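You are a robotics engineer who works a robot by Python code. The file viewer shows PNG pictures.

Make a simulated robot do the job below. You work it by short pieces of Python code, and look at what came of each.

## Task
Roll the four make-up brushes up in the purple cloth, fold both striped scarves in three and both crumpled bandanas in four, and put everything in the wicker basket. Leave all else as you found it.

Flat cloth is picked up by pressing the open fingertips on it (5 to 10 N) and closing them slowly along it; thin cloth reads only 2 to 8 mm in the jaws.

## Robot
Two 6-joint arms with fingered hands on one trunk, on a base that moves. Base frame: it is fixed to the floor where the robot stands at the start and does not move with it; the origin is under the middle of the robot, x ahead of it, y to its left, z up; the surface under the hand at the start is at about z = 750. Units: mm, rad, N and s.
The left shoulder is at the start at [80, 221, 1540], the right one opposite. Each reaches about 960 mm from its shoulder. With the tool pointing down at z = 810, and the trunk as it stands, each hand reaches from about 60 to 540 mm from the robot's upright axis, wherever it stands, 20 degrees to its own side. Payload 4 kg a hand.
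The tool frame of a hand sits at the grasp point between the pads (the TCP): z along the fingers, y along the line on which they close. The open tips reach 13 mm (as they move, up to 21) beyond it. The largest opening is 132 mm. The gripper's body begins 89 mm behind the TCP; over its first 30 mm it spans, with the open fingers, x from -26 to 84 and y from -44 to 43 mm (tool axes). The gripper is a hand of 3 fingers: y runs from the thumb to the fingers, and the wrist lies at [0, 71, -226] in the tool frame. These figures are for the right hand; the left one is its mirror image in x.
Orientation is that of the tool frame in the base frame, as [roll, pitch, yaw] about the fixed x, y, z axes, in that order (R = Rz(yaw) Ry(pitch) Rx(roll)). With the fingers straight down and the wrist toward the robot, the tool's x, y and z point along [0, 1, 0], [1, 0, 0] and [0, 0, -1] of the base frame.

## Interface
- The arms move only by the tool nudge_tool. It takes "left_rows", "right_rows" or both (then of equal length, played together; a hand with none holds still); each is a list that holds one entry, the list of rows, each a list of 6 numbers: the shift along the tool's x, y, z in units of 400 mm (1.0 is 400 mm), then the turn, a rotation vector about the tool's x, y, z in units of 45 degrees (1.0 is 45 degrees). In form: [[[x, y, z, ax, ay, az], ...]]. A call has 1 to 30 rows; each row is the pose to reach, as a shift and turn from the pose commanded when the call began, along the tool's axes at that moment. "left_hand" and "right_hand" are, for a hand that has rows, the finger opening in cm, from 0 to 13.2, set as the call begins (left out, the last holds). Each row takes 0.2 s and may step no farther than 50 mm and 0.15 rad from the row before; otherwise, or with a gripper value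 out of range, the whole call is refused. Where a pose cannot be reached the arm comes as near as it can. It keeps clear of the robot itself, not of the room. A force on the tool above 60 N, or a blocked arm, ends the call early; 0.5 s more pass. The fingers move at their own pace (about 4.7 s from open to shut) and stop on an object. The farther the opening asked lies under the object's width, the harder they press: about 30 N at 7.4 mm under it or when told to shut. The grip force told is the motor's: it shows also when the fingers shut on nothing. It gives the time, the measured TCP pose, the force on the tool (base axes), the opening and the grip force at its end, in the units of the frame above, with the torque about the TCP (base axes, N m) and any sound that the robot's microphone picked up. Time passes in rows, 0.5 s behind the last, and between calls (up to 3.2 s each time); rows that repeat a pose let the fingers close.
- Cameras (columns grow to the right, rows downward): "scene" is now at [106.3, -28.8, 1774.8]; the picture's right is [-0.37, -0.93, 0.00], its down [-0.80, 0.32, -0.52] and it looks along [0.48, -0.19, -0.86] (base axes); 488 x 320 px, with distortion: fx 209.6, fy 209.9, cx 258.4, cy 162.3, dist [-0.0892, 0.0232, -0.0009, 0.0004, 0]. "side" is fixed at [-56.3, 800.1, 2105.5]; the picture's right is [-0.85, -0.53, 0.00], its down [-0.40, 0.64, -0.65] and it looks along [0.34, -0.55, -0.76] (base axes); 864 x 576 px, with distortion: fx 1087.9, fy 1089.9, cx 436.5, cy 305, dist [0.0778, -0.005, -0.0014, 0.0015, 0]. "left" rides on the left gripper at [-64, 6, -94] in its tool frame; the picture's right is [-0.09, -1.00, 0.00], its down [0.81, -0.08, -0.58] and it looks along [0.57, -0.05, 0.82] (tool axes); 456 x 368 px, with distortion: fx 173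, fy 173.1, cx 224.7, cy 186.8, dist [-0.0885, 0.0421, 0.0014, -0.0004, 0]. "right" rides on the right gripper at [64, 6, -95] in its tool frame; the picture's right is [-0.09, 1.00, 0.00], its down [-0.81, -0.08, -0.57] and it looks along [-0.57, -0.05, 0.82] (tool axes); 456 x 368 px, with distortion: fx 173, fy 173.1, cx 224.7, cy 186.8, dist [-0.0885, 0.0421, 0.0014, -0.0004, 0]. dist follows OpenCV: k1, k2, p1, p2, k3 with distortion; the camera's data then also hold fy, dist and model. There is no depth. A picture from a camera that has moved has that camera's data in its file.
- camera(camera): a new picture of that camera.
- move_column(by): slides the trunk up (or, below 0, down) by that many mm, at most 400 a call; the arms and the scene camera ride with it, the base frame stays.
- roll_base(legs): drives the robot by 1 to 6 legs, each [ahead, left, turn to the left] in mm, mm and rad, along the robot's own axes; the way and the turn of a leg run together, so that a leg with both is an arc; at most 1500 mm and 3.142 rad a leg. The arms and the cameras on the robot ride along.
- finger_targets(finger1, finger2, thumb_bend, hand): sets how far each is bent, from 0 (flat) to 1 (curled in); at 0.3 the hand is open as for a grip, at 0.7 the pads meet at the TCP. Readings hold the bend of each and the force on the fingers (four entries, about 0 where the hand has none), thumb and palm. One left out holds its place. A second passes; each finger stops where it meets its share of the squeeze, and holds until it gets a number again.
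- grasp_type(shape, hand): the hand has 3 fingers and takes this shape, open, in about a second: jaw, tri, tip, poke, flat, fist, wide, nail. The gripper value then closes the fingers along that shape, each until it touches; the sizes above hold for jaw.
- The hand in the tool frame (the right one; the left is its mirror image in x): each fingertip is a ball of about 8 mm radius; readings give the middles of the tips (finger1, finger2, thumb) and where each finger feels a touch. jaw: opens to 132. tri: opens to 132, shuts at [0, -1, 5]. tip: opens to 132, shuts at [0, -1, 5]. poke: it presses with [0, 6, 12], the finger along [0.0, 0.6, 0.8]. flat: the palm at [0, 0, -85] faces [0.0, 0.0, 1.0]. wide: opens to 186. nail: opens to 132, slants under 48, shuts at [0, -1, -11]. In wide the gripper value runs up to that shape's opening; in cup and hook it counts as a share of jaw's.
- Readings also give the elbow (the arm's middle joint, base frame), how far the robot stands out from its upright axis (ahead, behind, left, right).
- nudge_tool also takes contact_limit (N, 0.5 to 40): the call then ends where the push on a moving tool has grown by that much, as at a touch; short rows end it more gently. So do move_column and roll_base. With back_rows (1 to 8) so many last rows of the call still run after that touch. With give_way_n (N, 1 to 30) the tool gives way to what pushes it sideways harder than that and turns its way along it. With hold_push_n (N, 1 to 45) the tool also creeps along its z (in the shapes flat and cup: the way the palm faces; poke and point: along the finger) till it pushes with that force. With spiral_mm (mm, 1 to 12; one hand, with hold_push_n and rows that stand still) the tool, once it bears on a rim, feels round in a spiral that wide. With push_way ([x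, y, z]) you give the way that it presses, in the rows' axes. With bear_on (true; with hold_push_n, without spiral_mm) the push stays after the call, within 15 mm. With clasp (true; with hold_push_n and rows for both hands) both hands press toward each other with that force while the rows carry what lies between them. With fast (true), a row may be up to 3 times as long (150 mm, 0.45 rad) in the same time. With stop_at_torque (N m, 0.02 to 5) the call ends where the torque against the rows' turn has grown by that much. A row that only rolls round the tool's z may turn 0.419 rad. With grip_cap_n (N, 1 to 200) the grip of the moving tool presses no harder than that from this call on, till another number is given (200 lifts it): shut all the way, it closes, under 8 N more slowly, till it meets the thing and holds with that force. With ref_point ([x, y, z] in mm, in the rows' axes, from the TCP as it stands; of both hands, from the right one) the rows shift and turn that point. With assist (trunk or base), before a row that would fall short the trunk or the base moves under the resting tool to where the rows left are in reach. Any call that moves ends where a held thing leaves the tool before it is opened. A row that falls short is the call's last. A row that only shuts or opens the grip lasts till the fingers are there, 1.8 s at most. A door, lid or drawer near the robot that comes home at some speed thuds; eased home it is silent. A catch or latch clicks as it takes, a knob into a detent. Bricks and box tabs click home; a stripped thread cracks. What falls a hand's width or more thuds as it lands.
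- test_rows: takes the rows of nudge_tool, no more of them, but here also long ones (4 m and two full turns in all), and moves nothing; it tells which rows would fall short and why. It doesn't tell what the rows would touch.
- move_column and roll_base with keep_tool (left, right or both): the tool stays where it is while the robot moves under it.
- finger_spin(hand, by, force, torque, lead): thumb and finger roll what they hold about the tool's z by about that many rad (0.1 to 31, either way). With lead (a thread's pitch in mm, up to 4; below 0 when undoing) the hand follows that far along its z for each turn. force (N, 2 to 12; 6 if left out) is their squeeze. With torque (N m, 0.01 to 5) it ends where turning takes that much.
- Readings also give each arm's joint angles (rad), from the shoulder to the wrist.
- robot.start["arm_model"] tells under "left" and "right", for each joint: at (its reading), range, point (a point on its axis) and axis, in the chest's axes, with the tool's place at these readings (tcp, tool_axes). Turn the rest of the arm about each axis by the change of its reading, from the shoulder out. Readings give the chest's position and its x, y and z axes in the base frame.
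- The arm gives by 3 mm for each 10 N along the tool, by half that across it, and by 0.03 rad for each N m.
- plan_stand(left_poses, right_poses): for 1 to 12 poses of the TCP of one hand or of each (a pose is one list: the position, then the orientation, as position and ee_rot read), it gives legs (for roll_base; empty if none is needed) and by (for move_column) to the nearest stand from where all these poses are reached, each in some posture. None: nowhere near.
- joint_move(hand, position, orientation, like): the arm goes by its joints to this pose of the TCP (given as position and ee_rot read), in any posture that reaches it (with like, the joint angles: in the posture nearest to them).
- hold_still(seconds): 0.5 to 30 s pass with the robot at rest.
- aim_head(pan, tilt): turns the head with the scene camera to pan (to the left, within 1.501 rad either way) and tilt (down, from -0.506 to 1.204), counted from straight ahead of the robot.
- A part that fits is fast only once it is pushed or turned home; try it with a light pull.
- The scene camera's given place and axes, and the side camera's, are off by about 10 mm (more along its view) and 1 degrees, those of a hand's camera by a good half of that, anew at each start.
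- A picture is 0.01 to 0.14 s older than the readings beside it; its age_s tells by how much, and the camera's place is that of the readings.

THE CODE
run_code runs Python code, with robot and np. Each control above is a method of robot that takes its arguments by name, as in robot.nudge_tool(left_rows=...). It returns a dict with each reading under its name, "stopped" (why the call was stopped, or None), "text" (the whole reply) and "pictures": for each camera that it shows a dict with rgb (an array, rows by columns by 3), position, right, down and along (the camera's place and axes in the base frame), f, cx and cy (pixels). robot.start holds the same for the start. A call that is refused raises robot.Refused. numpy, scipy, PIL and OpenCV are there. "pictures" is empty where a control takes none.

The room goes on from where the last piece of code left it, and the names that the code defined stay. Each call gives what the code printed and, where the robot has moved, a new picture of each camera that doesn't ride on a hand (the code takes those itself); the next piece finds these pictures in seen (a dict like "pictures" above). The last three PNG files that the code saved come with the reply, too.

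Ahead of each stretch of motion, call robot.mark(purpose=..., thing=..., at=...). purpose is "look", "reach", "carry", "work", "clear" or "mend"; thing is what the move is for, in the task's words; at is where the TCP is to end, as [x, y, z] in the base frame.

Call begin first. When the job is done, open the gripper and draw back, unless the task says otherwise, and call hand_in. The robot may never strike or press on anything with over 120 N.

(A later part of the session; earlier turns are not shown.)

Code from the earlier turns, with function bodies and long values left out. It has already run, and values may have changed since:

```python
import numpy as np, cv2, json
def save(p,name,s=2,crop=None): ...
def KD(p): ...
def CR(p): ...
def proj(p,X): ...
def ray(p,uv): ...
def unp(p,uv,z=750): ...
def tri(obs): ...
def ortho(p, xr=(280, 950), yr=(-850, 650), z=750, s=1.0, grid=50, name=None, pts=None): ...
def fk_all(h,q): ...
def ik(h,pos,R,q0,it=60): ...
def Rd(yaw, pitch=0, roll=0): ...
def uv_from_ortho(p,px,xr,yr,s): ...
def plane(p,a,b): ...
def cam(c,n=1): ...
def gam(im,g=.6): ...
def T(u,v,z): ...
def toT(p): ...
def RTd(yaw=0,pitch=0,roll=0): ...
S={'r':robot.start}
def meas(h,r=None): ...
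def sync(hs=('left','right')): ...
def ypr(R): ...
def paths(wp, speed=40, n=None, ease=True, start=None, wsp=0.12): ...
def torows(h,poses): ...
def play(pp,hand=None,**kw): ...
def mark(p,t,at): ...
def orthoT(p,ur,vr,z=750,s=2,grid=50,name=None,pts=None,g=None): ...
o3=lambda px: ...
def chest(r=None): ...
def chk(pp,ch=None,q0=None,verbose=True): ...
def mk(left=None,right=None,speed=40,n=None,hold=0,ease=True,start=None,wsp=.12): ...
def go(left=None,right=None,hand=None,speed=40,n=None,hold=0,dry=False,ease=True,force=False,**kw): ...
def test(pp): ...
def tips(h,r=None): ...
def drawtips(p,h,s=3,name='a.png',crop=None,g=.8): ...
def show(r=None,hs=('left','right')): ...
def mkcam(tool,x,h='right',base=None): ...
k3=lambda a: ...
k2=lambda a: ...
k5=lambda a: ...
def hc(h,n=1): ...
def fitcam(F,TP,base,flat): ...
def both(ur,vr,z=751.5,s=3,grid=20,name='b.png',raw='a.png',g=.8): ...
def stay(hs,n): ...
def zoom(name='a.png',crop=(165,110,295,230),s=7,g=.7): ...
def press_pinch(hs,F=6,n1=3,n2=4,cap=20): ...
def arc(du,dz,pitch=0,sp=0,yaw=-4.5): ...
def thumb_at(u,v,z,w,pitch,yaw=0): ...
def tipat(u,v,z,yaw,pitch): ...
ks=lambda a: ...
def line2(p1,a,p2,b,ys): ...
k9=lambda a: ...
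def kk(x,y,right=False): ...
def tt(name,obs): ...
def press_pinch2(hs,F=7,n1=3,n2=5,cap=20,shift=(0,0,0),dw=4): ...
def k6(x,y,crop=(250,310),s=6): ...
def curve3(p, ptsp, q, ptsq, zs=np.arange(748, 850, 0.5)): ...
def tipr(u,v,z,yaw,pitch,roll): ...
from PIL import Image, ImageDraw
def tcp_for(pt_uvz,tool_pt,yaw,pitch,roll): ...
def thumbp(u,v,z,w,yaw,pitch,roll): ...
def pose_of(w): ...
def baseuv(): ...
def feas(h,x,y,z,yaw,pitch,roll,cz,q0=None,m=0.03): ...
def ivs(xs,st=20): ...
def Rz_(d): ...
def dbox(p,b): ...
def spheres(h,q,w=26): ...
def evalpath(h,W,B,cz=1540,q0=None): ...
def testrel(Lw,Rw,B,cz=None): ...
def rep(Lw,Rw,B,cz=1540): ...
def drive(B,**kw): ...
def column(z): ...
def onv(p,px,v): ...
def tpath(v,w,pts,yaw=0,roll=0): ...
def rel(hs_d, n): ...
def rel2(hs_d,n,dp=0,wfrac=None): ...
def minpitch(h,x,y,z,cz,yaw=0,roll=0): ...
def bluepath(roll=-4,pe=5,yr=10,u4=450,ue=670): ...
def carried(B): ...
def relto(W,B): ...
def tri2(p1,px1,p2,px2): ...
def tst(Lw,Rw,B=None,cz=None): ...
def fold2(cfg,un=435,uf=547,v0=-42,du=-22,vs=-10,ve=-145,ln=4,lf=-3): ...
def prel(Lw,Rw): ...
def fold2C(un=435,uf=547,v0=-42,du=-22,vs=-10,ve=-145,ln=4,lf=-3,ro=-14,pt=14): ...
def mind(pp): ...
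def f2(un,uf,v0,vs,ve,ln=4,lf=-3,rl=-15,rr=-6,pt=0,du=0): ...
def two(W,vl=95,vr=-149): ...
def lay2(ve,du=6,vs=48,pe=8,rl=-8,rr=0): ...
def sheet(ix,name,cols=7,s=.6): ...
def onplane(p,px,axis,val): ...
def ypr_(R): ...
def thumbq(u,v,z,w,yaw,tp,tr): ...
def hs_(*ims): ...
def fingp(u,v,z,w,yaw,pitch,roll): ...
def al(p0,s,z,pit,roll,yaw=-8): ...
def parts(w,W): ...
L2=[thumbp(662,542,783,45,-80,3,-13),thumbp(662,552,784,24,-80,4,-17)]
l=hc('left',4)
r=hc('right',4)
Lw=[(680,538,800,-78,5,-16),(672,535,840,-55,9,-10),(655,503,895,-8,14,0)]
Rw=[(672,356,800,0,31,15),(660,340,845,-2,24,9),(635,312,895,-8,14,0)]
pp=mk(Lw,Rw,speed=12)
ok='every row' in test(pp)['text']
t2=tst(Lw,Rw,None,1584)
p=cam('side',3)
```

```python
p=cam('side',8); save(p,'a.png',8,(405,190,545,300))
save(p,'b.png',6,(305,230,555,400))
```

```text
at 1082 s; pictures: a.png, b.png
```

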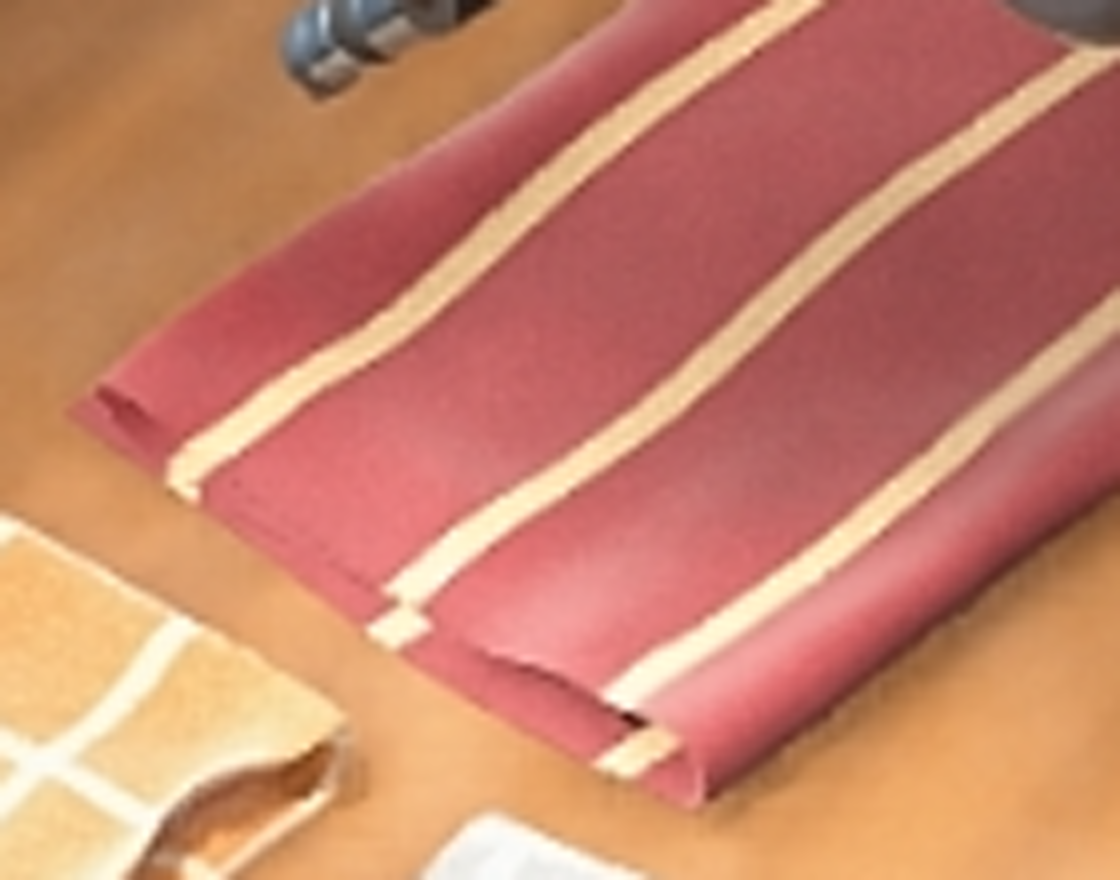

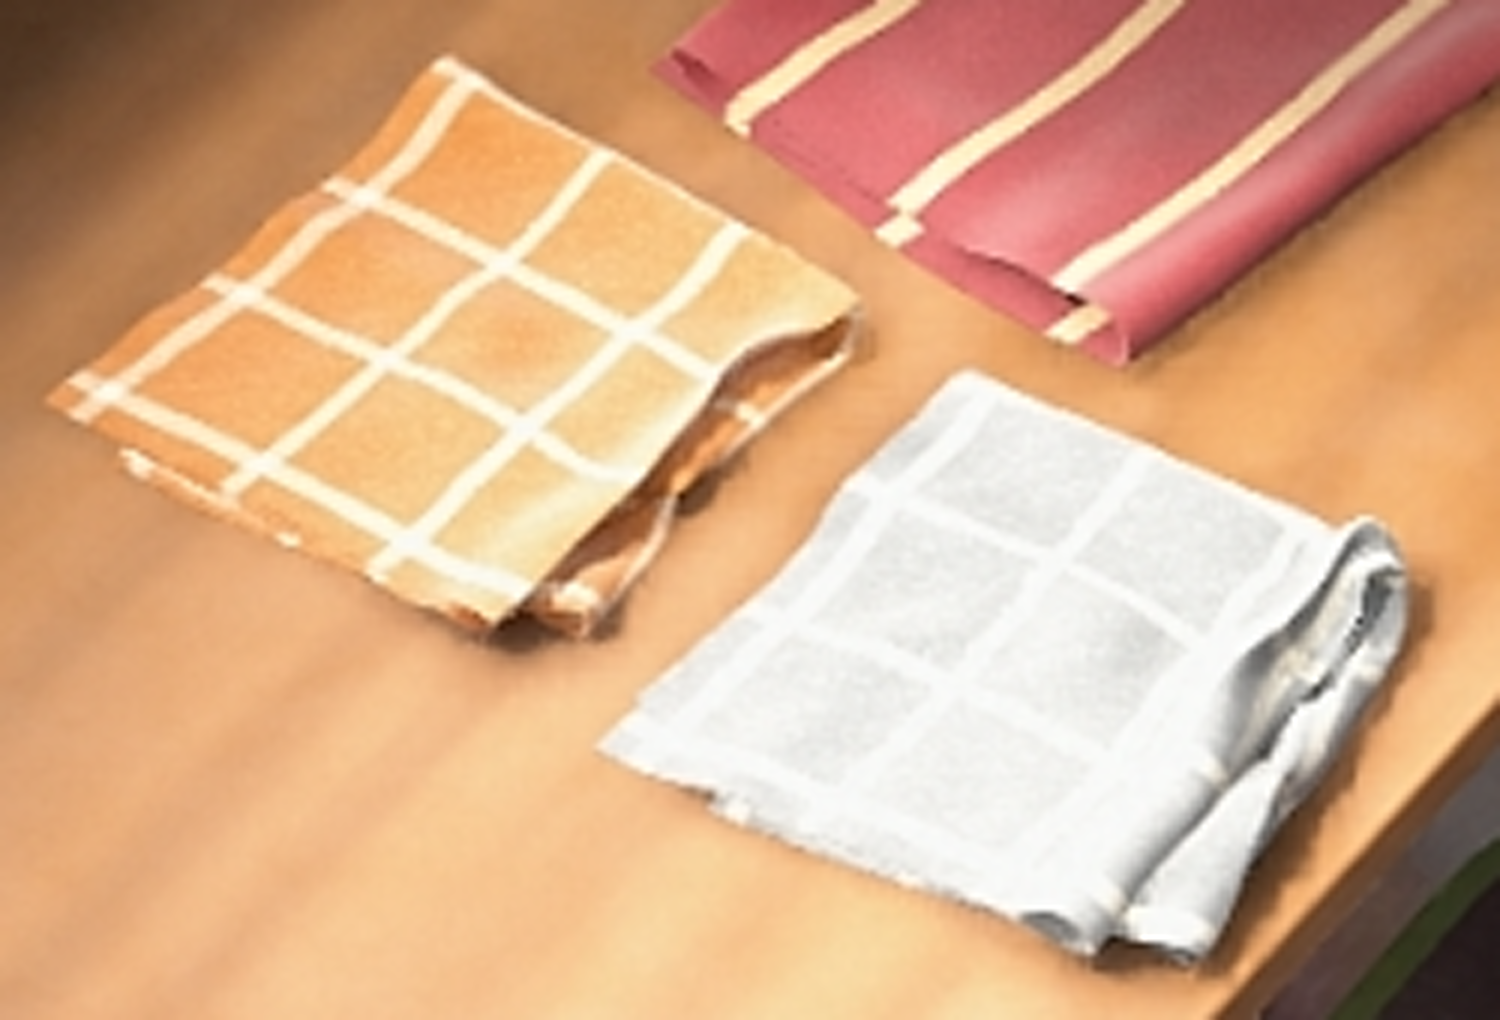

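```python
Lw=[(648,-254,810,-7,5,0),(643,-256,771,-7,1,0)]
Rw=[(628,-437,810,-7,5,0),(623,-438,771,-7,1,0)]
pp=mk(Lw,Rw,speed=16)
ok='every row' in test(pp)['text']; print(ok,len(pp['left']),mind(pp))
assert ok and mind(pp).min()>=12
mark('reach','red striped scarf',Lw[-1])
play(pp)
both((560,720),((-340,-200),(-500,-360)),z=758,s=4,grid=20,raw='c.png',name='d.png')
press_pinch(['left','right'],F=8,n1=3,n2=9)
both((560,720),((-340,-200),(-500,-360)),z=758,s=4,grid=20)
```

```text
test 10 rows: ['every row is in reach']
True 10 [23 22 20 19 17 17 16 15 15 15]
t 1090.5 stop  base [ 290. -340.] 0.3 chest z 1584.0
  left uvz [ 643.7 -254.5  765.2] ypr [-7.1  1.  -0.1] F [ 0.2 -1.6  8. ] w 5.7 g 20.1 ff [0.0, 0.0, 0.0, 0.0, 0.0, 0.0] q [-0.4   0.21  0.73  0.17 -1.6   0.22]
  right uvz [ 623.3 -435.5  765.1] ypr [-7.   0.9 -0.2] F [-1.6 -0.3  8.1] w 4.0 g 20.0 ff [0.0, 0.0, 0.0, 0.0, 0.0, 0.1] q [-0.35  0.1   0.87  0.29 -1.6   0.39]
  extra {'left_mean force': [0.05, -1.46, 7.35], 'right_mean force': [-1.18, 0.32, 7.42], 'stops so far': 1}
at 1091 s; pictures: scene, side, d.png, a.png, b.png
```

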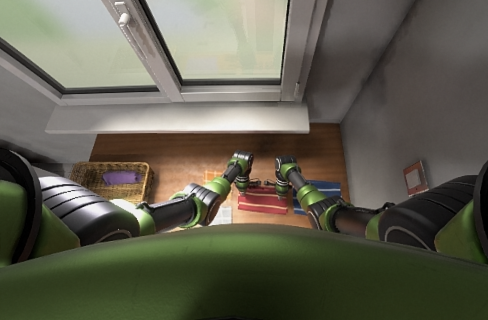

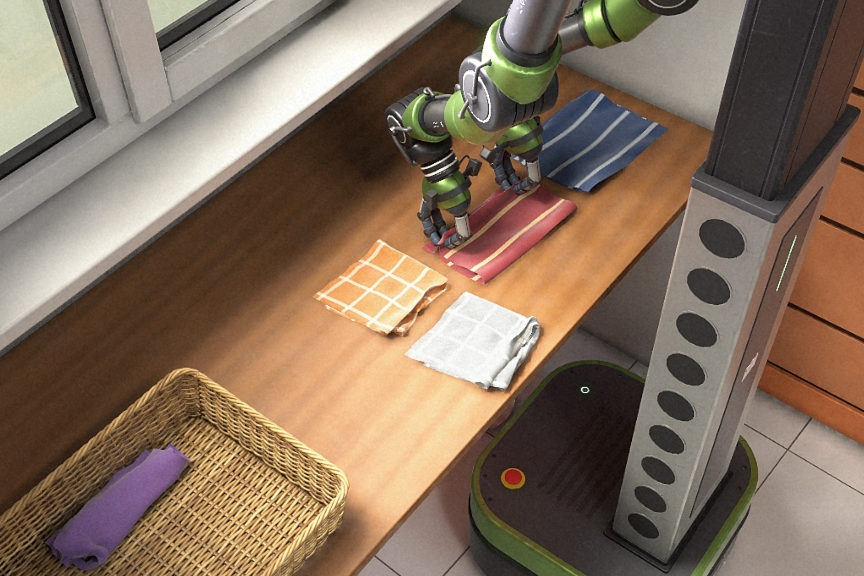

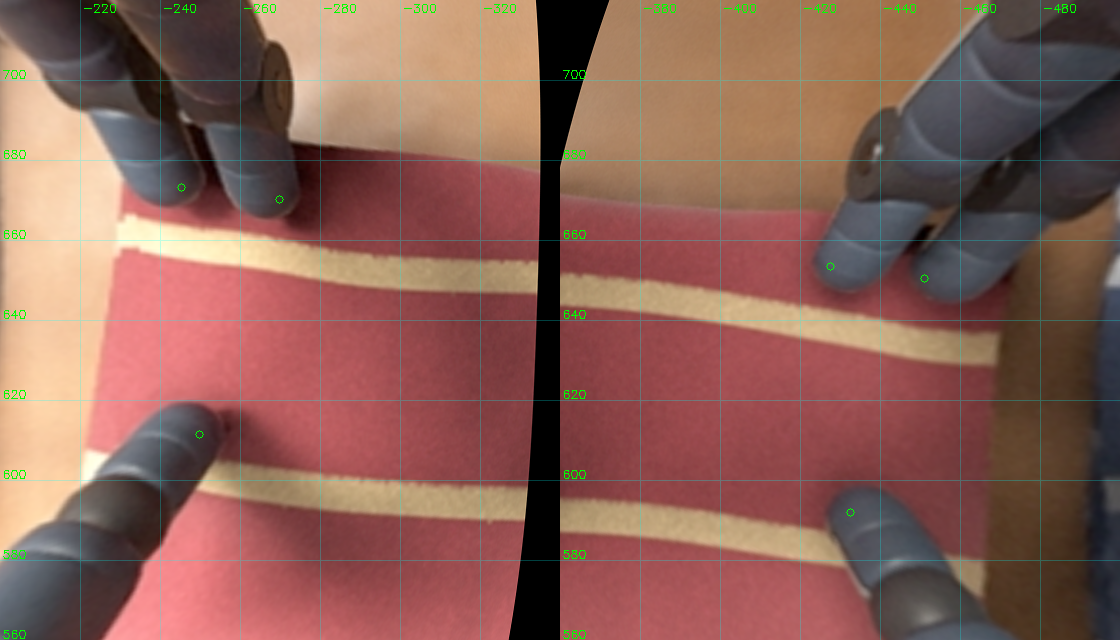

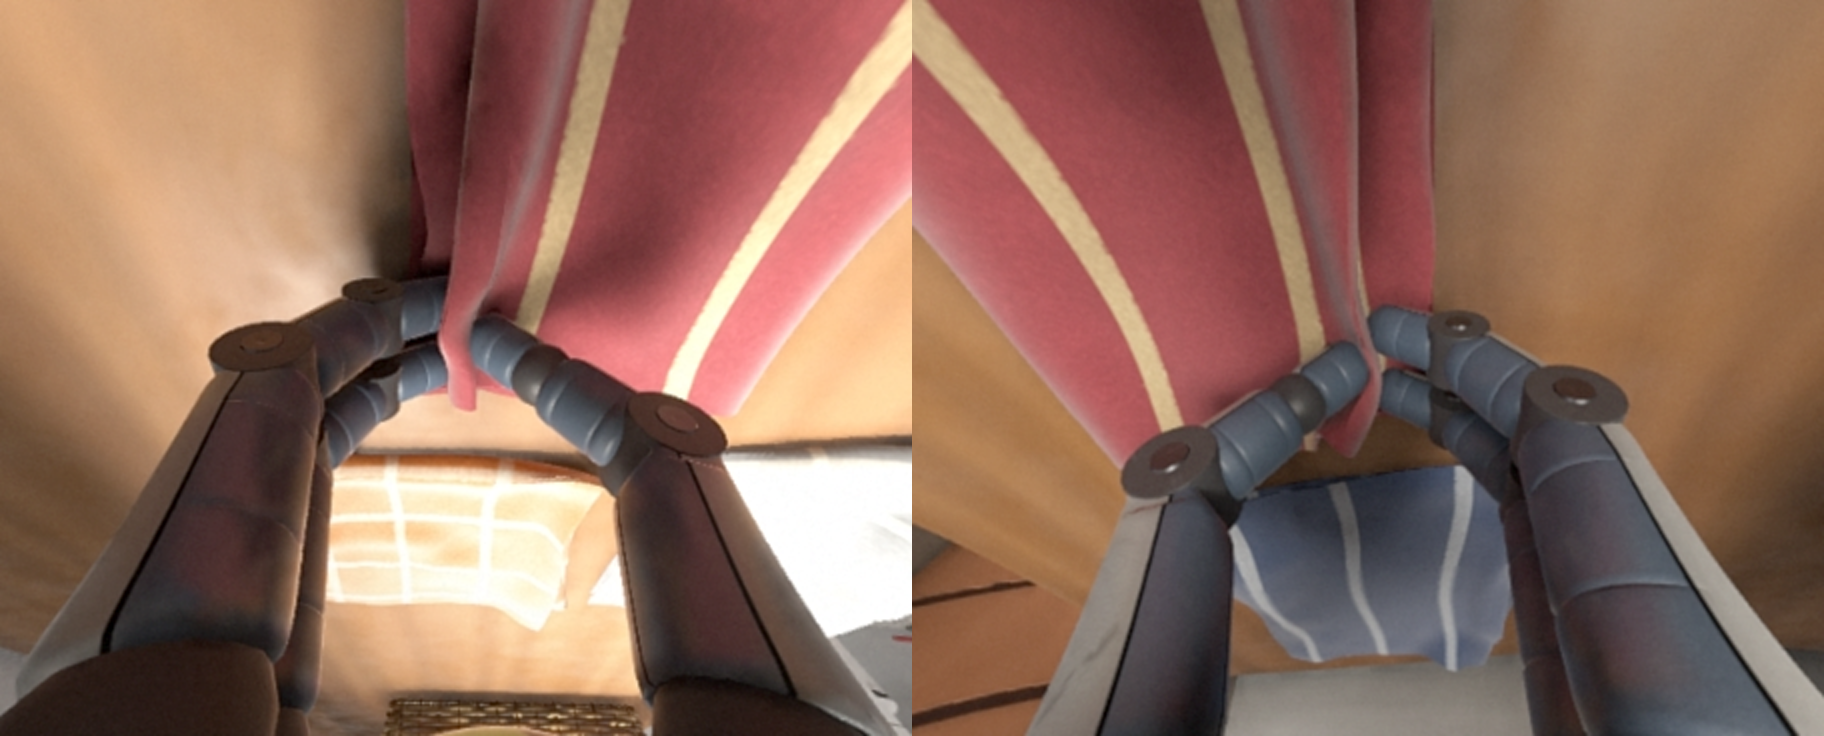

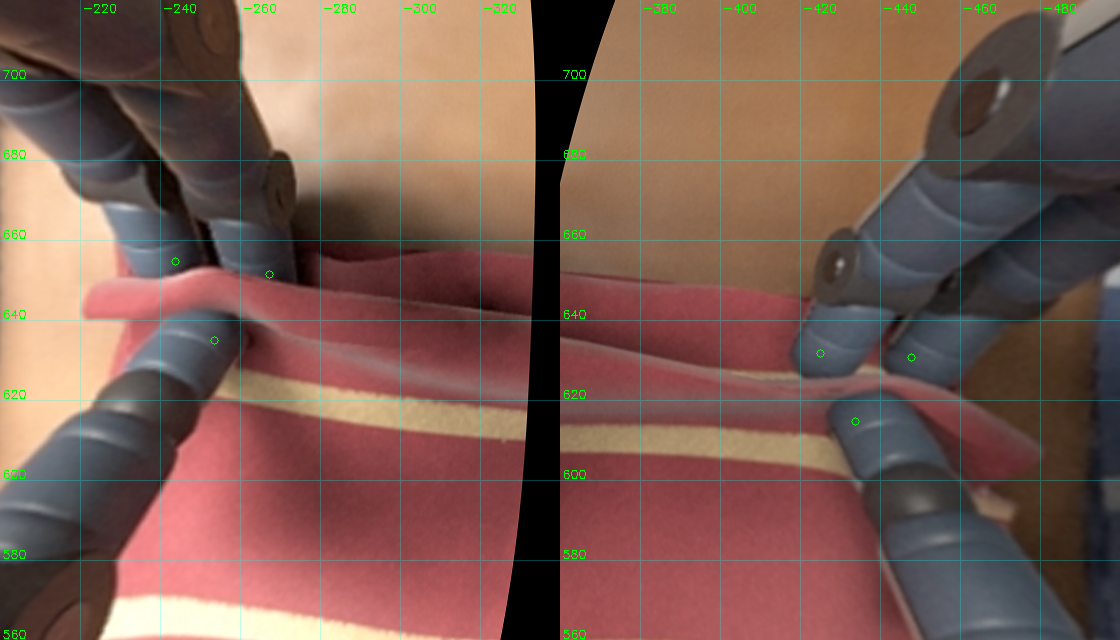

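```python
Lw=[(640,-255,790,-7,4,0),(622,-253,835,-6,11,0)]
Rw=[(620,-436,790,-7,4,0),(605,-435,835,-6,11,0)]
pp=mk(Lw,Rw,speed=12)
ok='every row' in test(pp)['text']; print(ok,len(pp['left']),mind(pp))
assert ok and mind(pp).min()>=12
mark('carry','red striped scarf',Lw[-1])
play(pp); show()
both(None,None)
p=cam('side',4); save(p,'b.png',6,(400,140,600,300))
```

```text
test 8 rows: ['every row is in reach']
True 8 [14 14 14 14 14 15 15 15]
t 1092.6 stop  base [ 290. -340.] 0.3 chest z 1584.0
  left uvz [ 620.8 -252.4  835.8] ypr [-6.  11.   0.1] F [-0.7 -2.  -0.4] w 5.5 g 20.3 ff [0.0, 0.0, 0.0, 0.1, 0.0, 0.0] q [-0.48 -0.12  1.39  0.16 -1.76  0.36]
  right uvz [ 604.4 -435.2  835.4] ypr [-6.1 11.2  0.4] F [0.3 2.1 0.4] w 3.8 g 19.8 ff [0.0, 0.0, 0.0, 0.1, 0.1, 0.1] q [-0.42 -0.19  1.46  0.27 -1.7   0.5 ]
  extra {'stops so far': 1}
at 1093 s; pictures: scene, side, a.png, b.png
```

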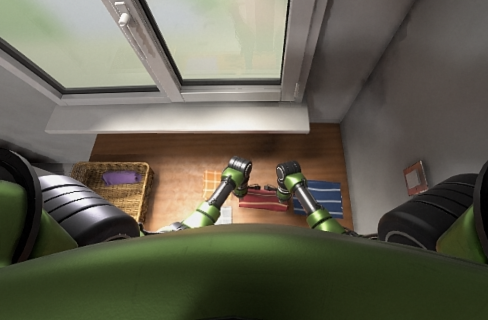

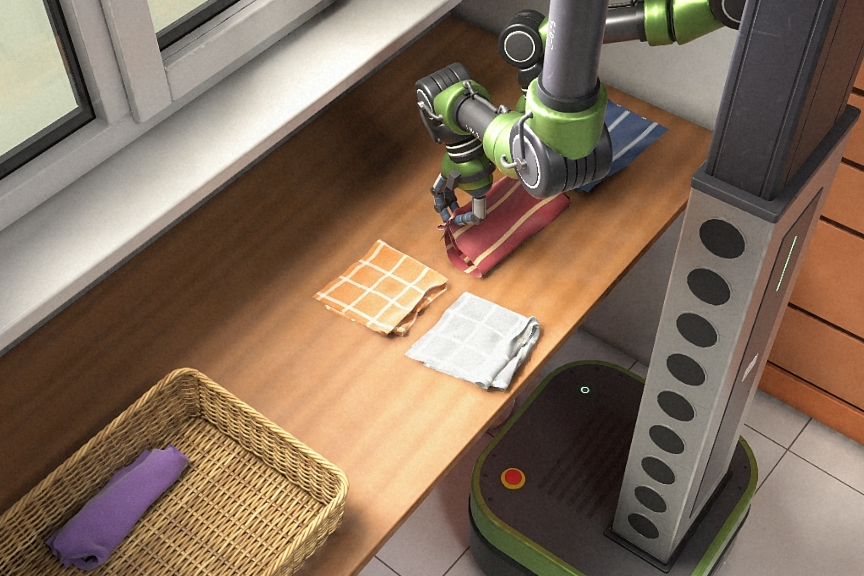

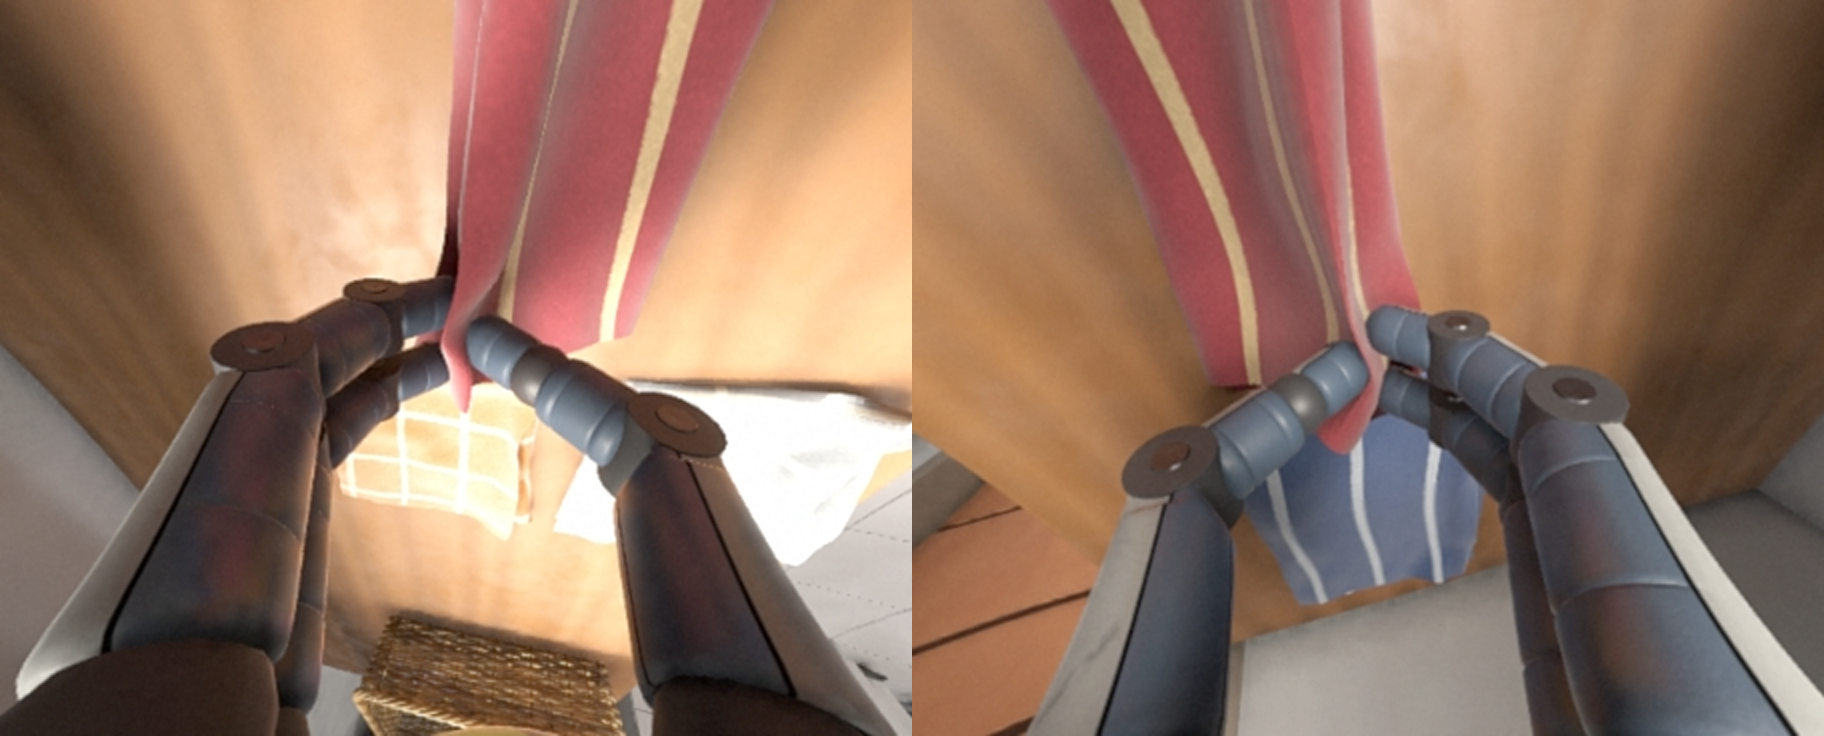

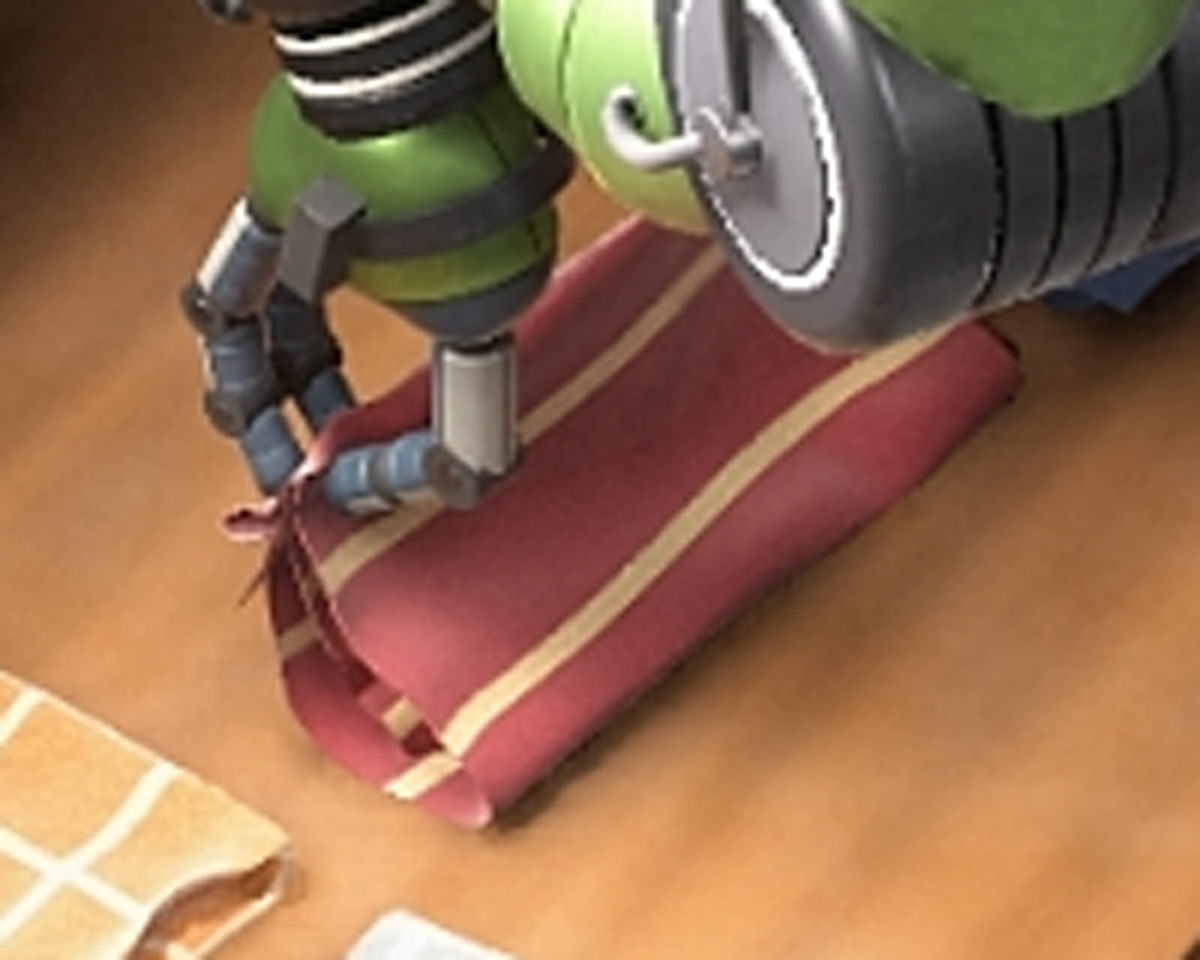

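```python
def pair(u,vc,z,pit,sp=180,yaw=0): return (u,vc+sp/2,z,yaw,pit,0),(u,vc-sp/2,z,yaw,pit,0)
def pairs(L,vc,sp=180): 
    a=[pair(u,vc,z,p,sp) for u,z,p in L]; return [x[0] for x in a],[x[1] for x in a]
for B in ((284,450,0),(240,450,0),(200,450,0)):
    Lw,Rw=pairs([(B[0]+265,1010,35),(500,970,29),(470,917,22),(490,897,20),(515,875,17),(590,800,10),(602,781,8)],450)
    print(B,tst(Lw,Rw,B,1584)); rep(Lw,Rw,B,1584)
Lw,Rw=pairs([(585,890,18),(565,950,27),(555,1010,35)],-342)
print(tst(Lw,Rw,None,1584)); rep(Lw,Rw,(290,-340,0.3),1584)
```

```text
(284, 450, 0) ['every row is in reach']
  left ok 1111111 mg [0.3, 0.36, 0.42, 0.4, 0.36, 0.38, 0.41] clear []
  right ok 1111111 mg [0.3, 0.37, 0.43, 0.4, 0.36, 0.38, 0.41] clear []
(240, 450, 0) ['every row is in reach']
  left ok 1111111 mg [0.3, 0.3, 0.34, 0.33, 0.3, 0.37, 0.42] clear []
  right ok 1111111 mg [0.3, 0.3, 0.35, 0.33, 0.3, 0.37, 0.42] clear []
(200, 450, 0) ['every row is in reach']
  left ok 1111111 mg [0.3, 0.25, 0.29, 0.28, 0.27, 0.39, 0.46] clear []
  right ok 1111111 mg [0.3, 0.25, 0.29, 0.28, 0.27, 0.39, 0.46] clear []
['every row is in reach']
  left ok 111 mg [0.26, 0.29, 0.3] clear []
  right ok 111 mg [0.26, 0.3, 0.3] clear [(42, 'el')]
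at 1093 s; pictures: scene, side
```

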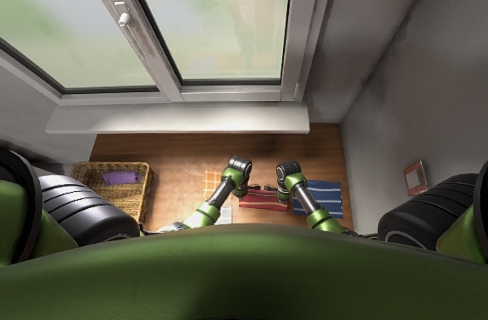

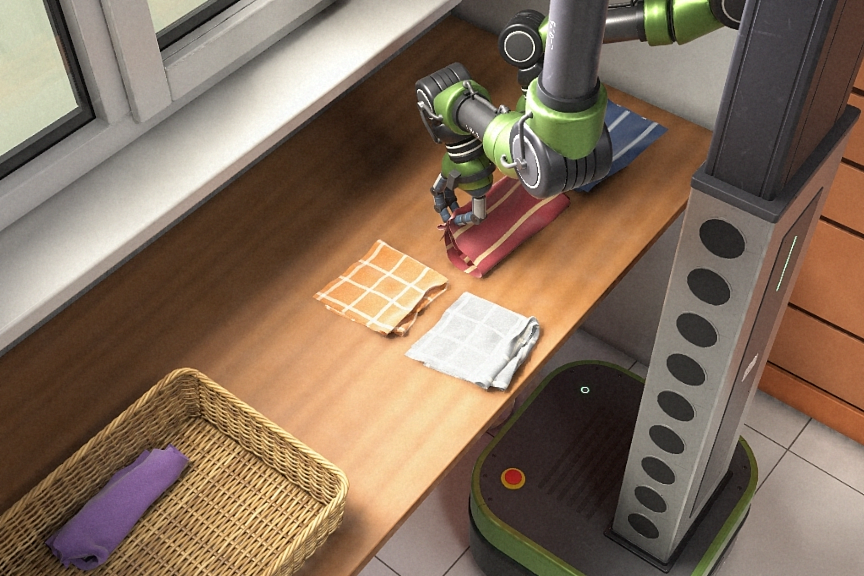

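```python
Lw=[(590,-248,890,-4,18,0),(565,-235,950,-2,27,0),(550,-222,1012,0,35,0)]
Rw=[(580,-428,890,-4,18,0),(561,-415,950,-2,27,0),(550,-402,1012,0,35,0)]
rep(Lw,Rw,(290,-340,0.3),1584)
pp=mk(Lw,Rw,speed=17)
ok='every row' in test(pp)['text']; print(ok,len(pp['left']),mind(pp))
assert ok and mind(pp).min()>=11
mark('carry','red striped scarf',Lw[-1])
play(pp); show(); print(S['r']['stands out'])
both(None,None)
p=cam('side',4); save(p,'b.png',5,(380,100,620,300))
```

```text
left ok 111 mg [0.23, 0.28, 0.32] clear []
  right ok 111 mg [0.29, 0.31, 0.28] clear [(28, 'el')]
test 13 rows: ['every row is in reach']
True 13 [15 14 13 13 12 12 12 12 12 12 12 12 12]
t 1097.0 stop  base [ 290. -340.] 0.3 chest z 1584.0
  left uvz [ 548.2 -221.  1012.4] ypr [ 0.1 35.1  0.2] F [-1.5 -2.2  1.5] w 5.0 g 19.5 ff [0.0, 0.0, 0.0, 0.1, 0.1, 0.0] q [-0.76 -0.64  2.26  0.06 -1.68  0.76]
  right uvz [ 548.7 -403.2 1011.9] ypr [-0.1 35.   0.1] F [-0.   1.2  1.6] w 3.8 g 20.4 ff [0.1, 0.0, 0.0, 0.0, 0.0, 0.1] q [-0.97 -0.52  2.2   0.08 -1.72  0.99]
  extra {'stops so far': 1}
[290.0, 290.0, 440.0, 430.0]
at 1097 s; pictures: scene, side, a.png, b.png
```

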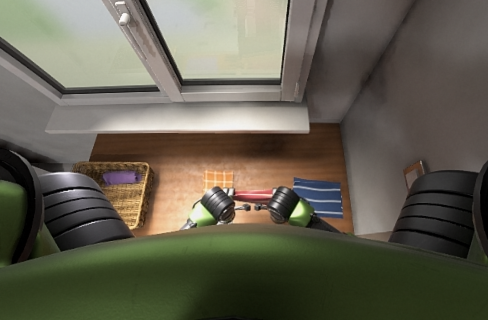

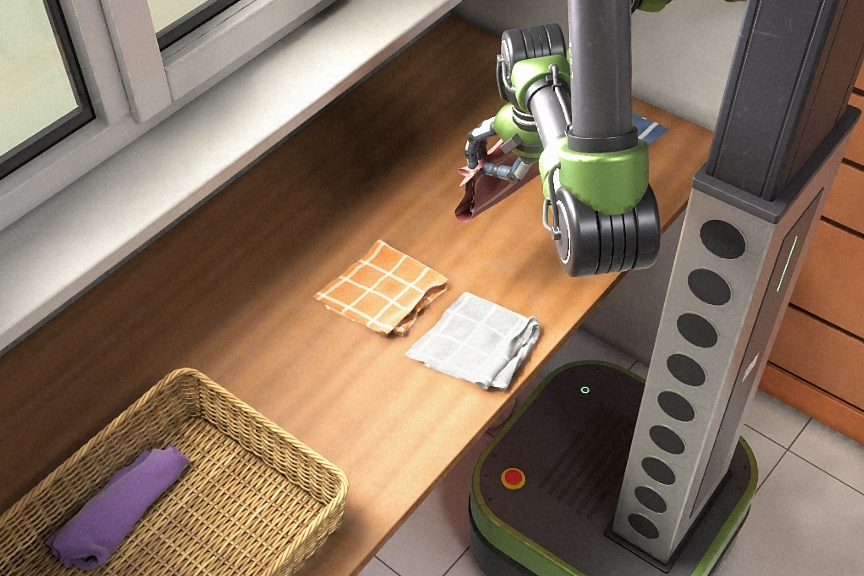

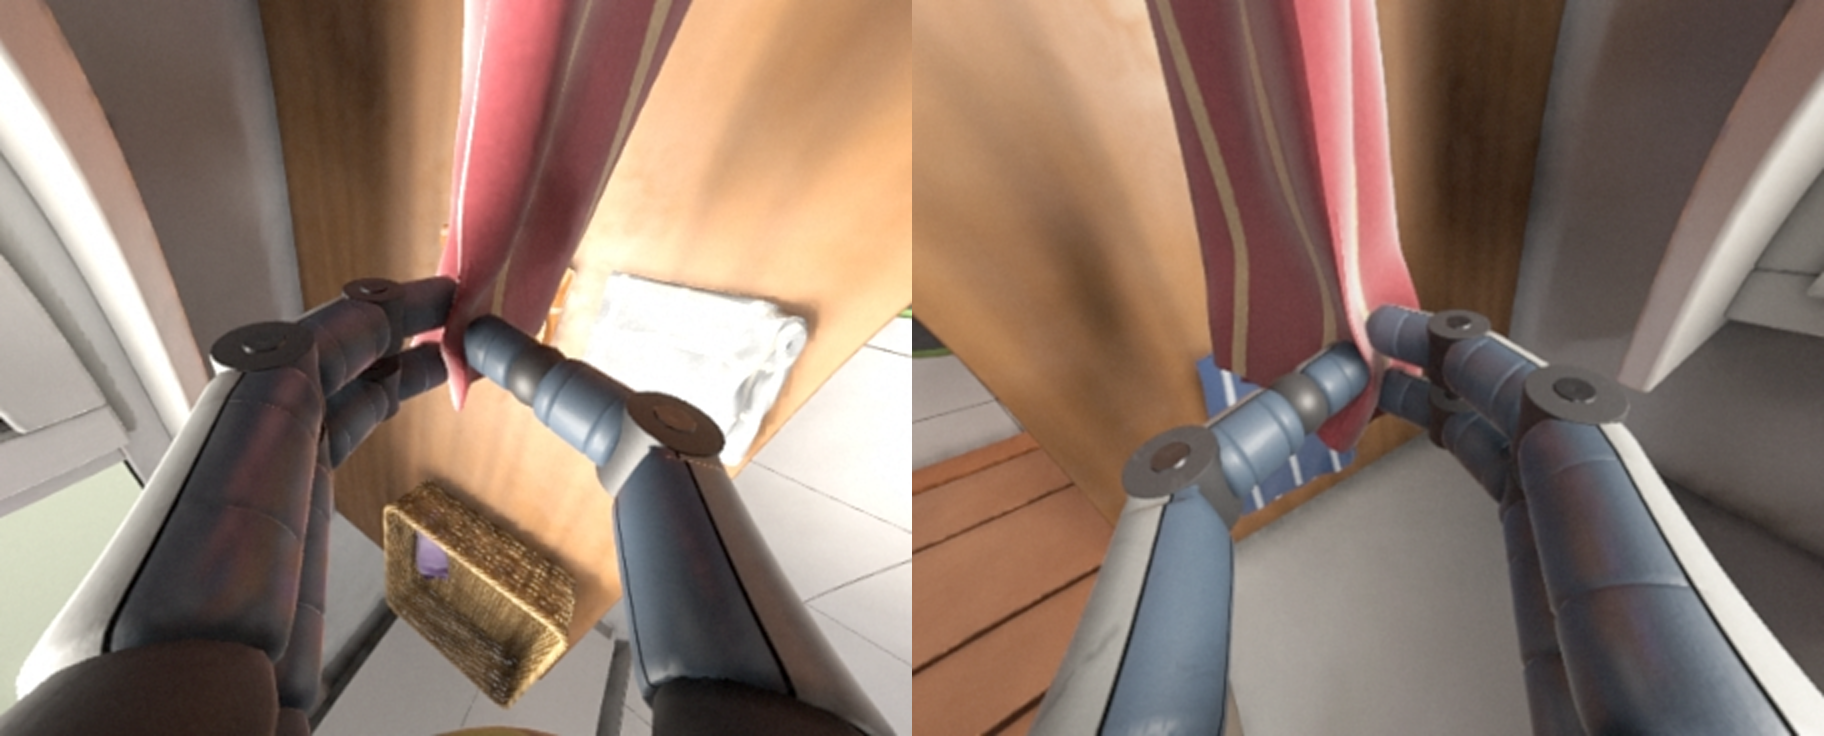

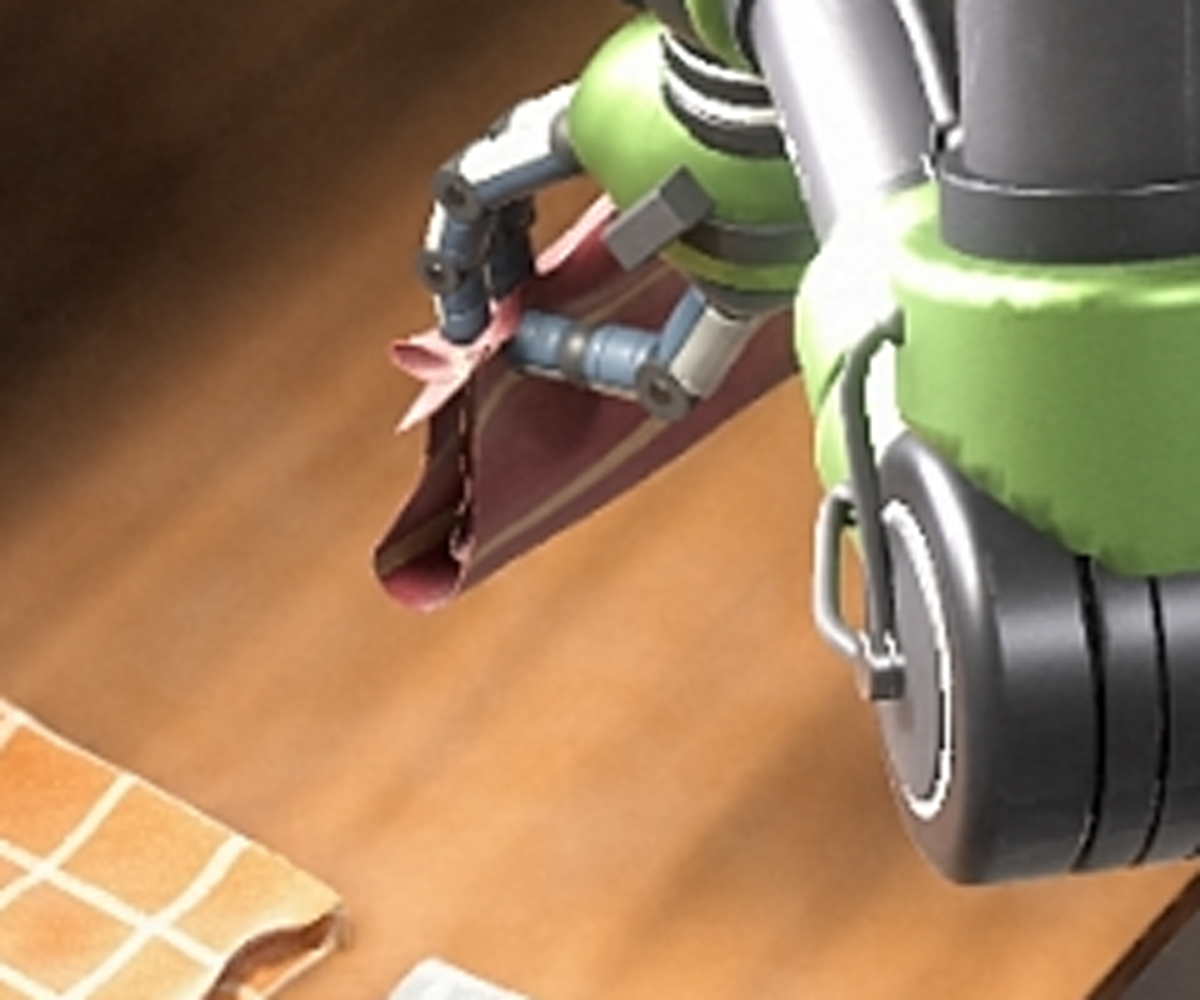

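```python
for px in ((464,222),(455.5,214),(472,217),(473,172)):
    print(px,np.round(onplane(p,px,1,-186)))
```

```text
(464, 222) [ 561. -186.  913.]
(455.5, 214) [ 577. -186.  920.]
(472, 217) [ 546. -186.  932.]
(473, 172) [ 547. -186. 1024.]
at 1097 s; pictures: none, as the robot has not moved
```

```python
mark('carry','red striped scarf',(542,540,1012))
drive((284,422,0.3)); show()
both(None,None)
p=cam('side',3); save(p,'b.png',3,(0,260,400,576))
```

```text
t 1101.3 stop  base [275. 428.] 0.8 chest z 1583.9
  left uvz [ 538.9  550.  1012.7] ypr [ 0.4 35.1  0.2] F [-1.3 -1.3  1.7] w 5.0 g 20.2 ff [0.0, 0.1, 0.0, 0.0, 0.0, 0.0] q [-0.76 -0.64  2.26  0.06 -1.68  0.76]
  right uvz [ 540.3  368.  1011.7] ypr [ 0.3 35.   0.2] F [0.5 1.2 2.1] w 3.8 g 20.3 ff [0.1, 0.0, 0.1, 0.1, 0.1, 0.1] q [-0.97 -0.52  2.2   0.08 -1.72  0.99]
  extra {'stops so far': 1}
at 1101 s; pictures: scene, side, a.png, b.png
```

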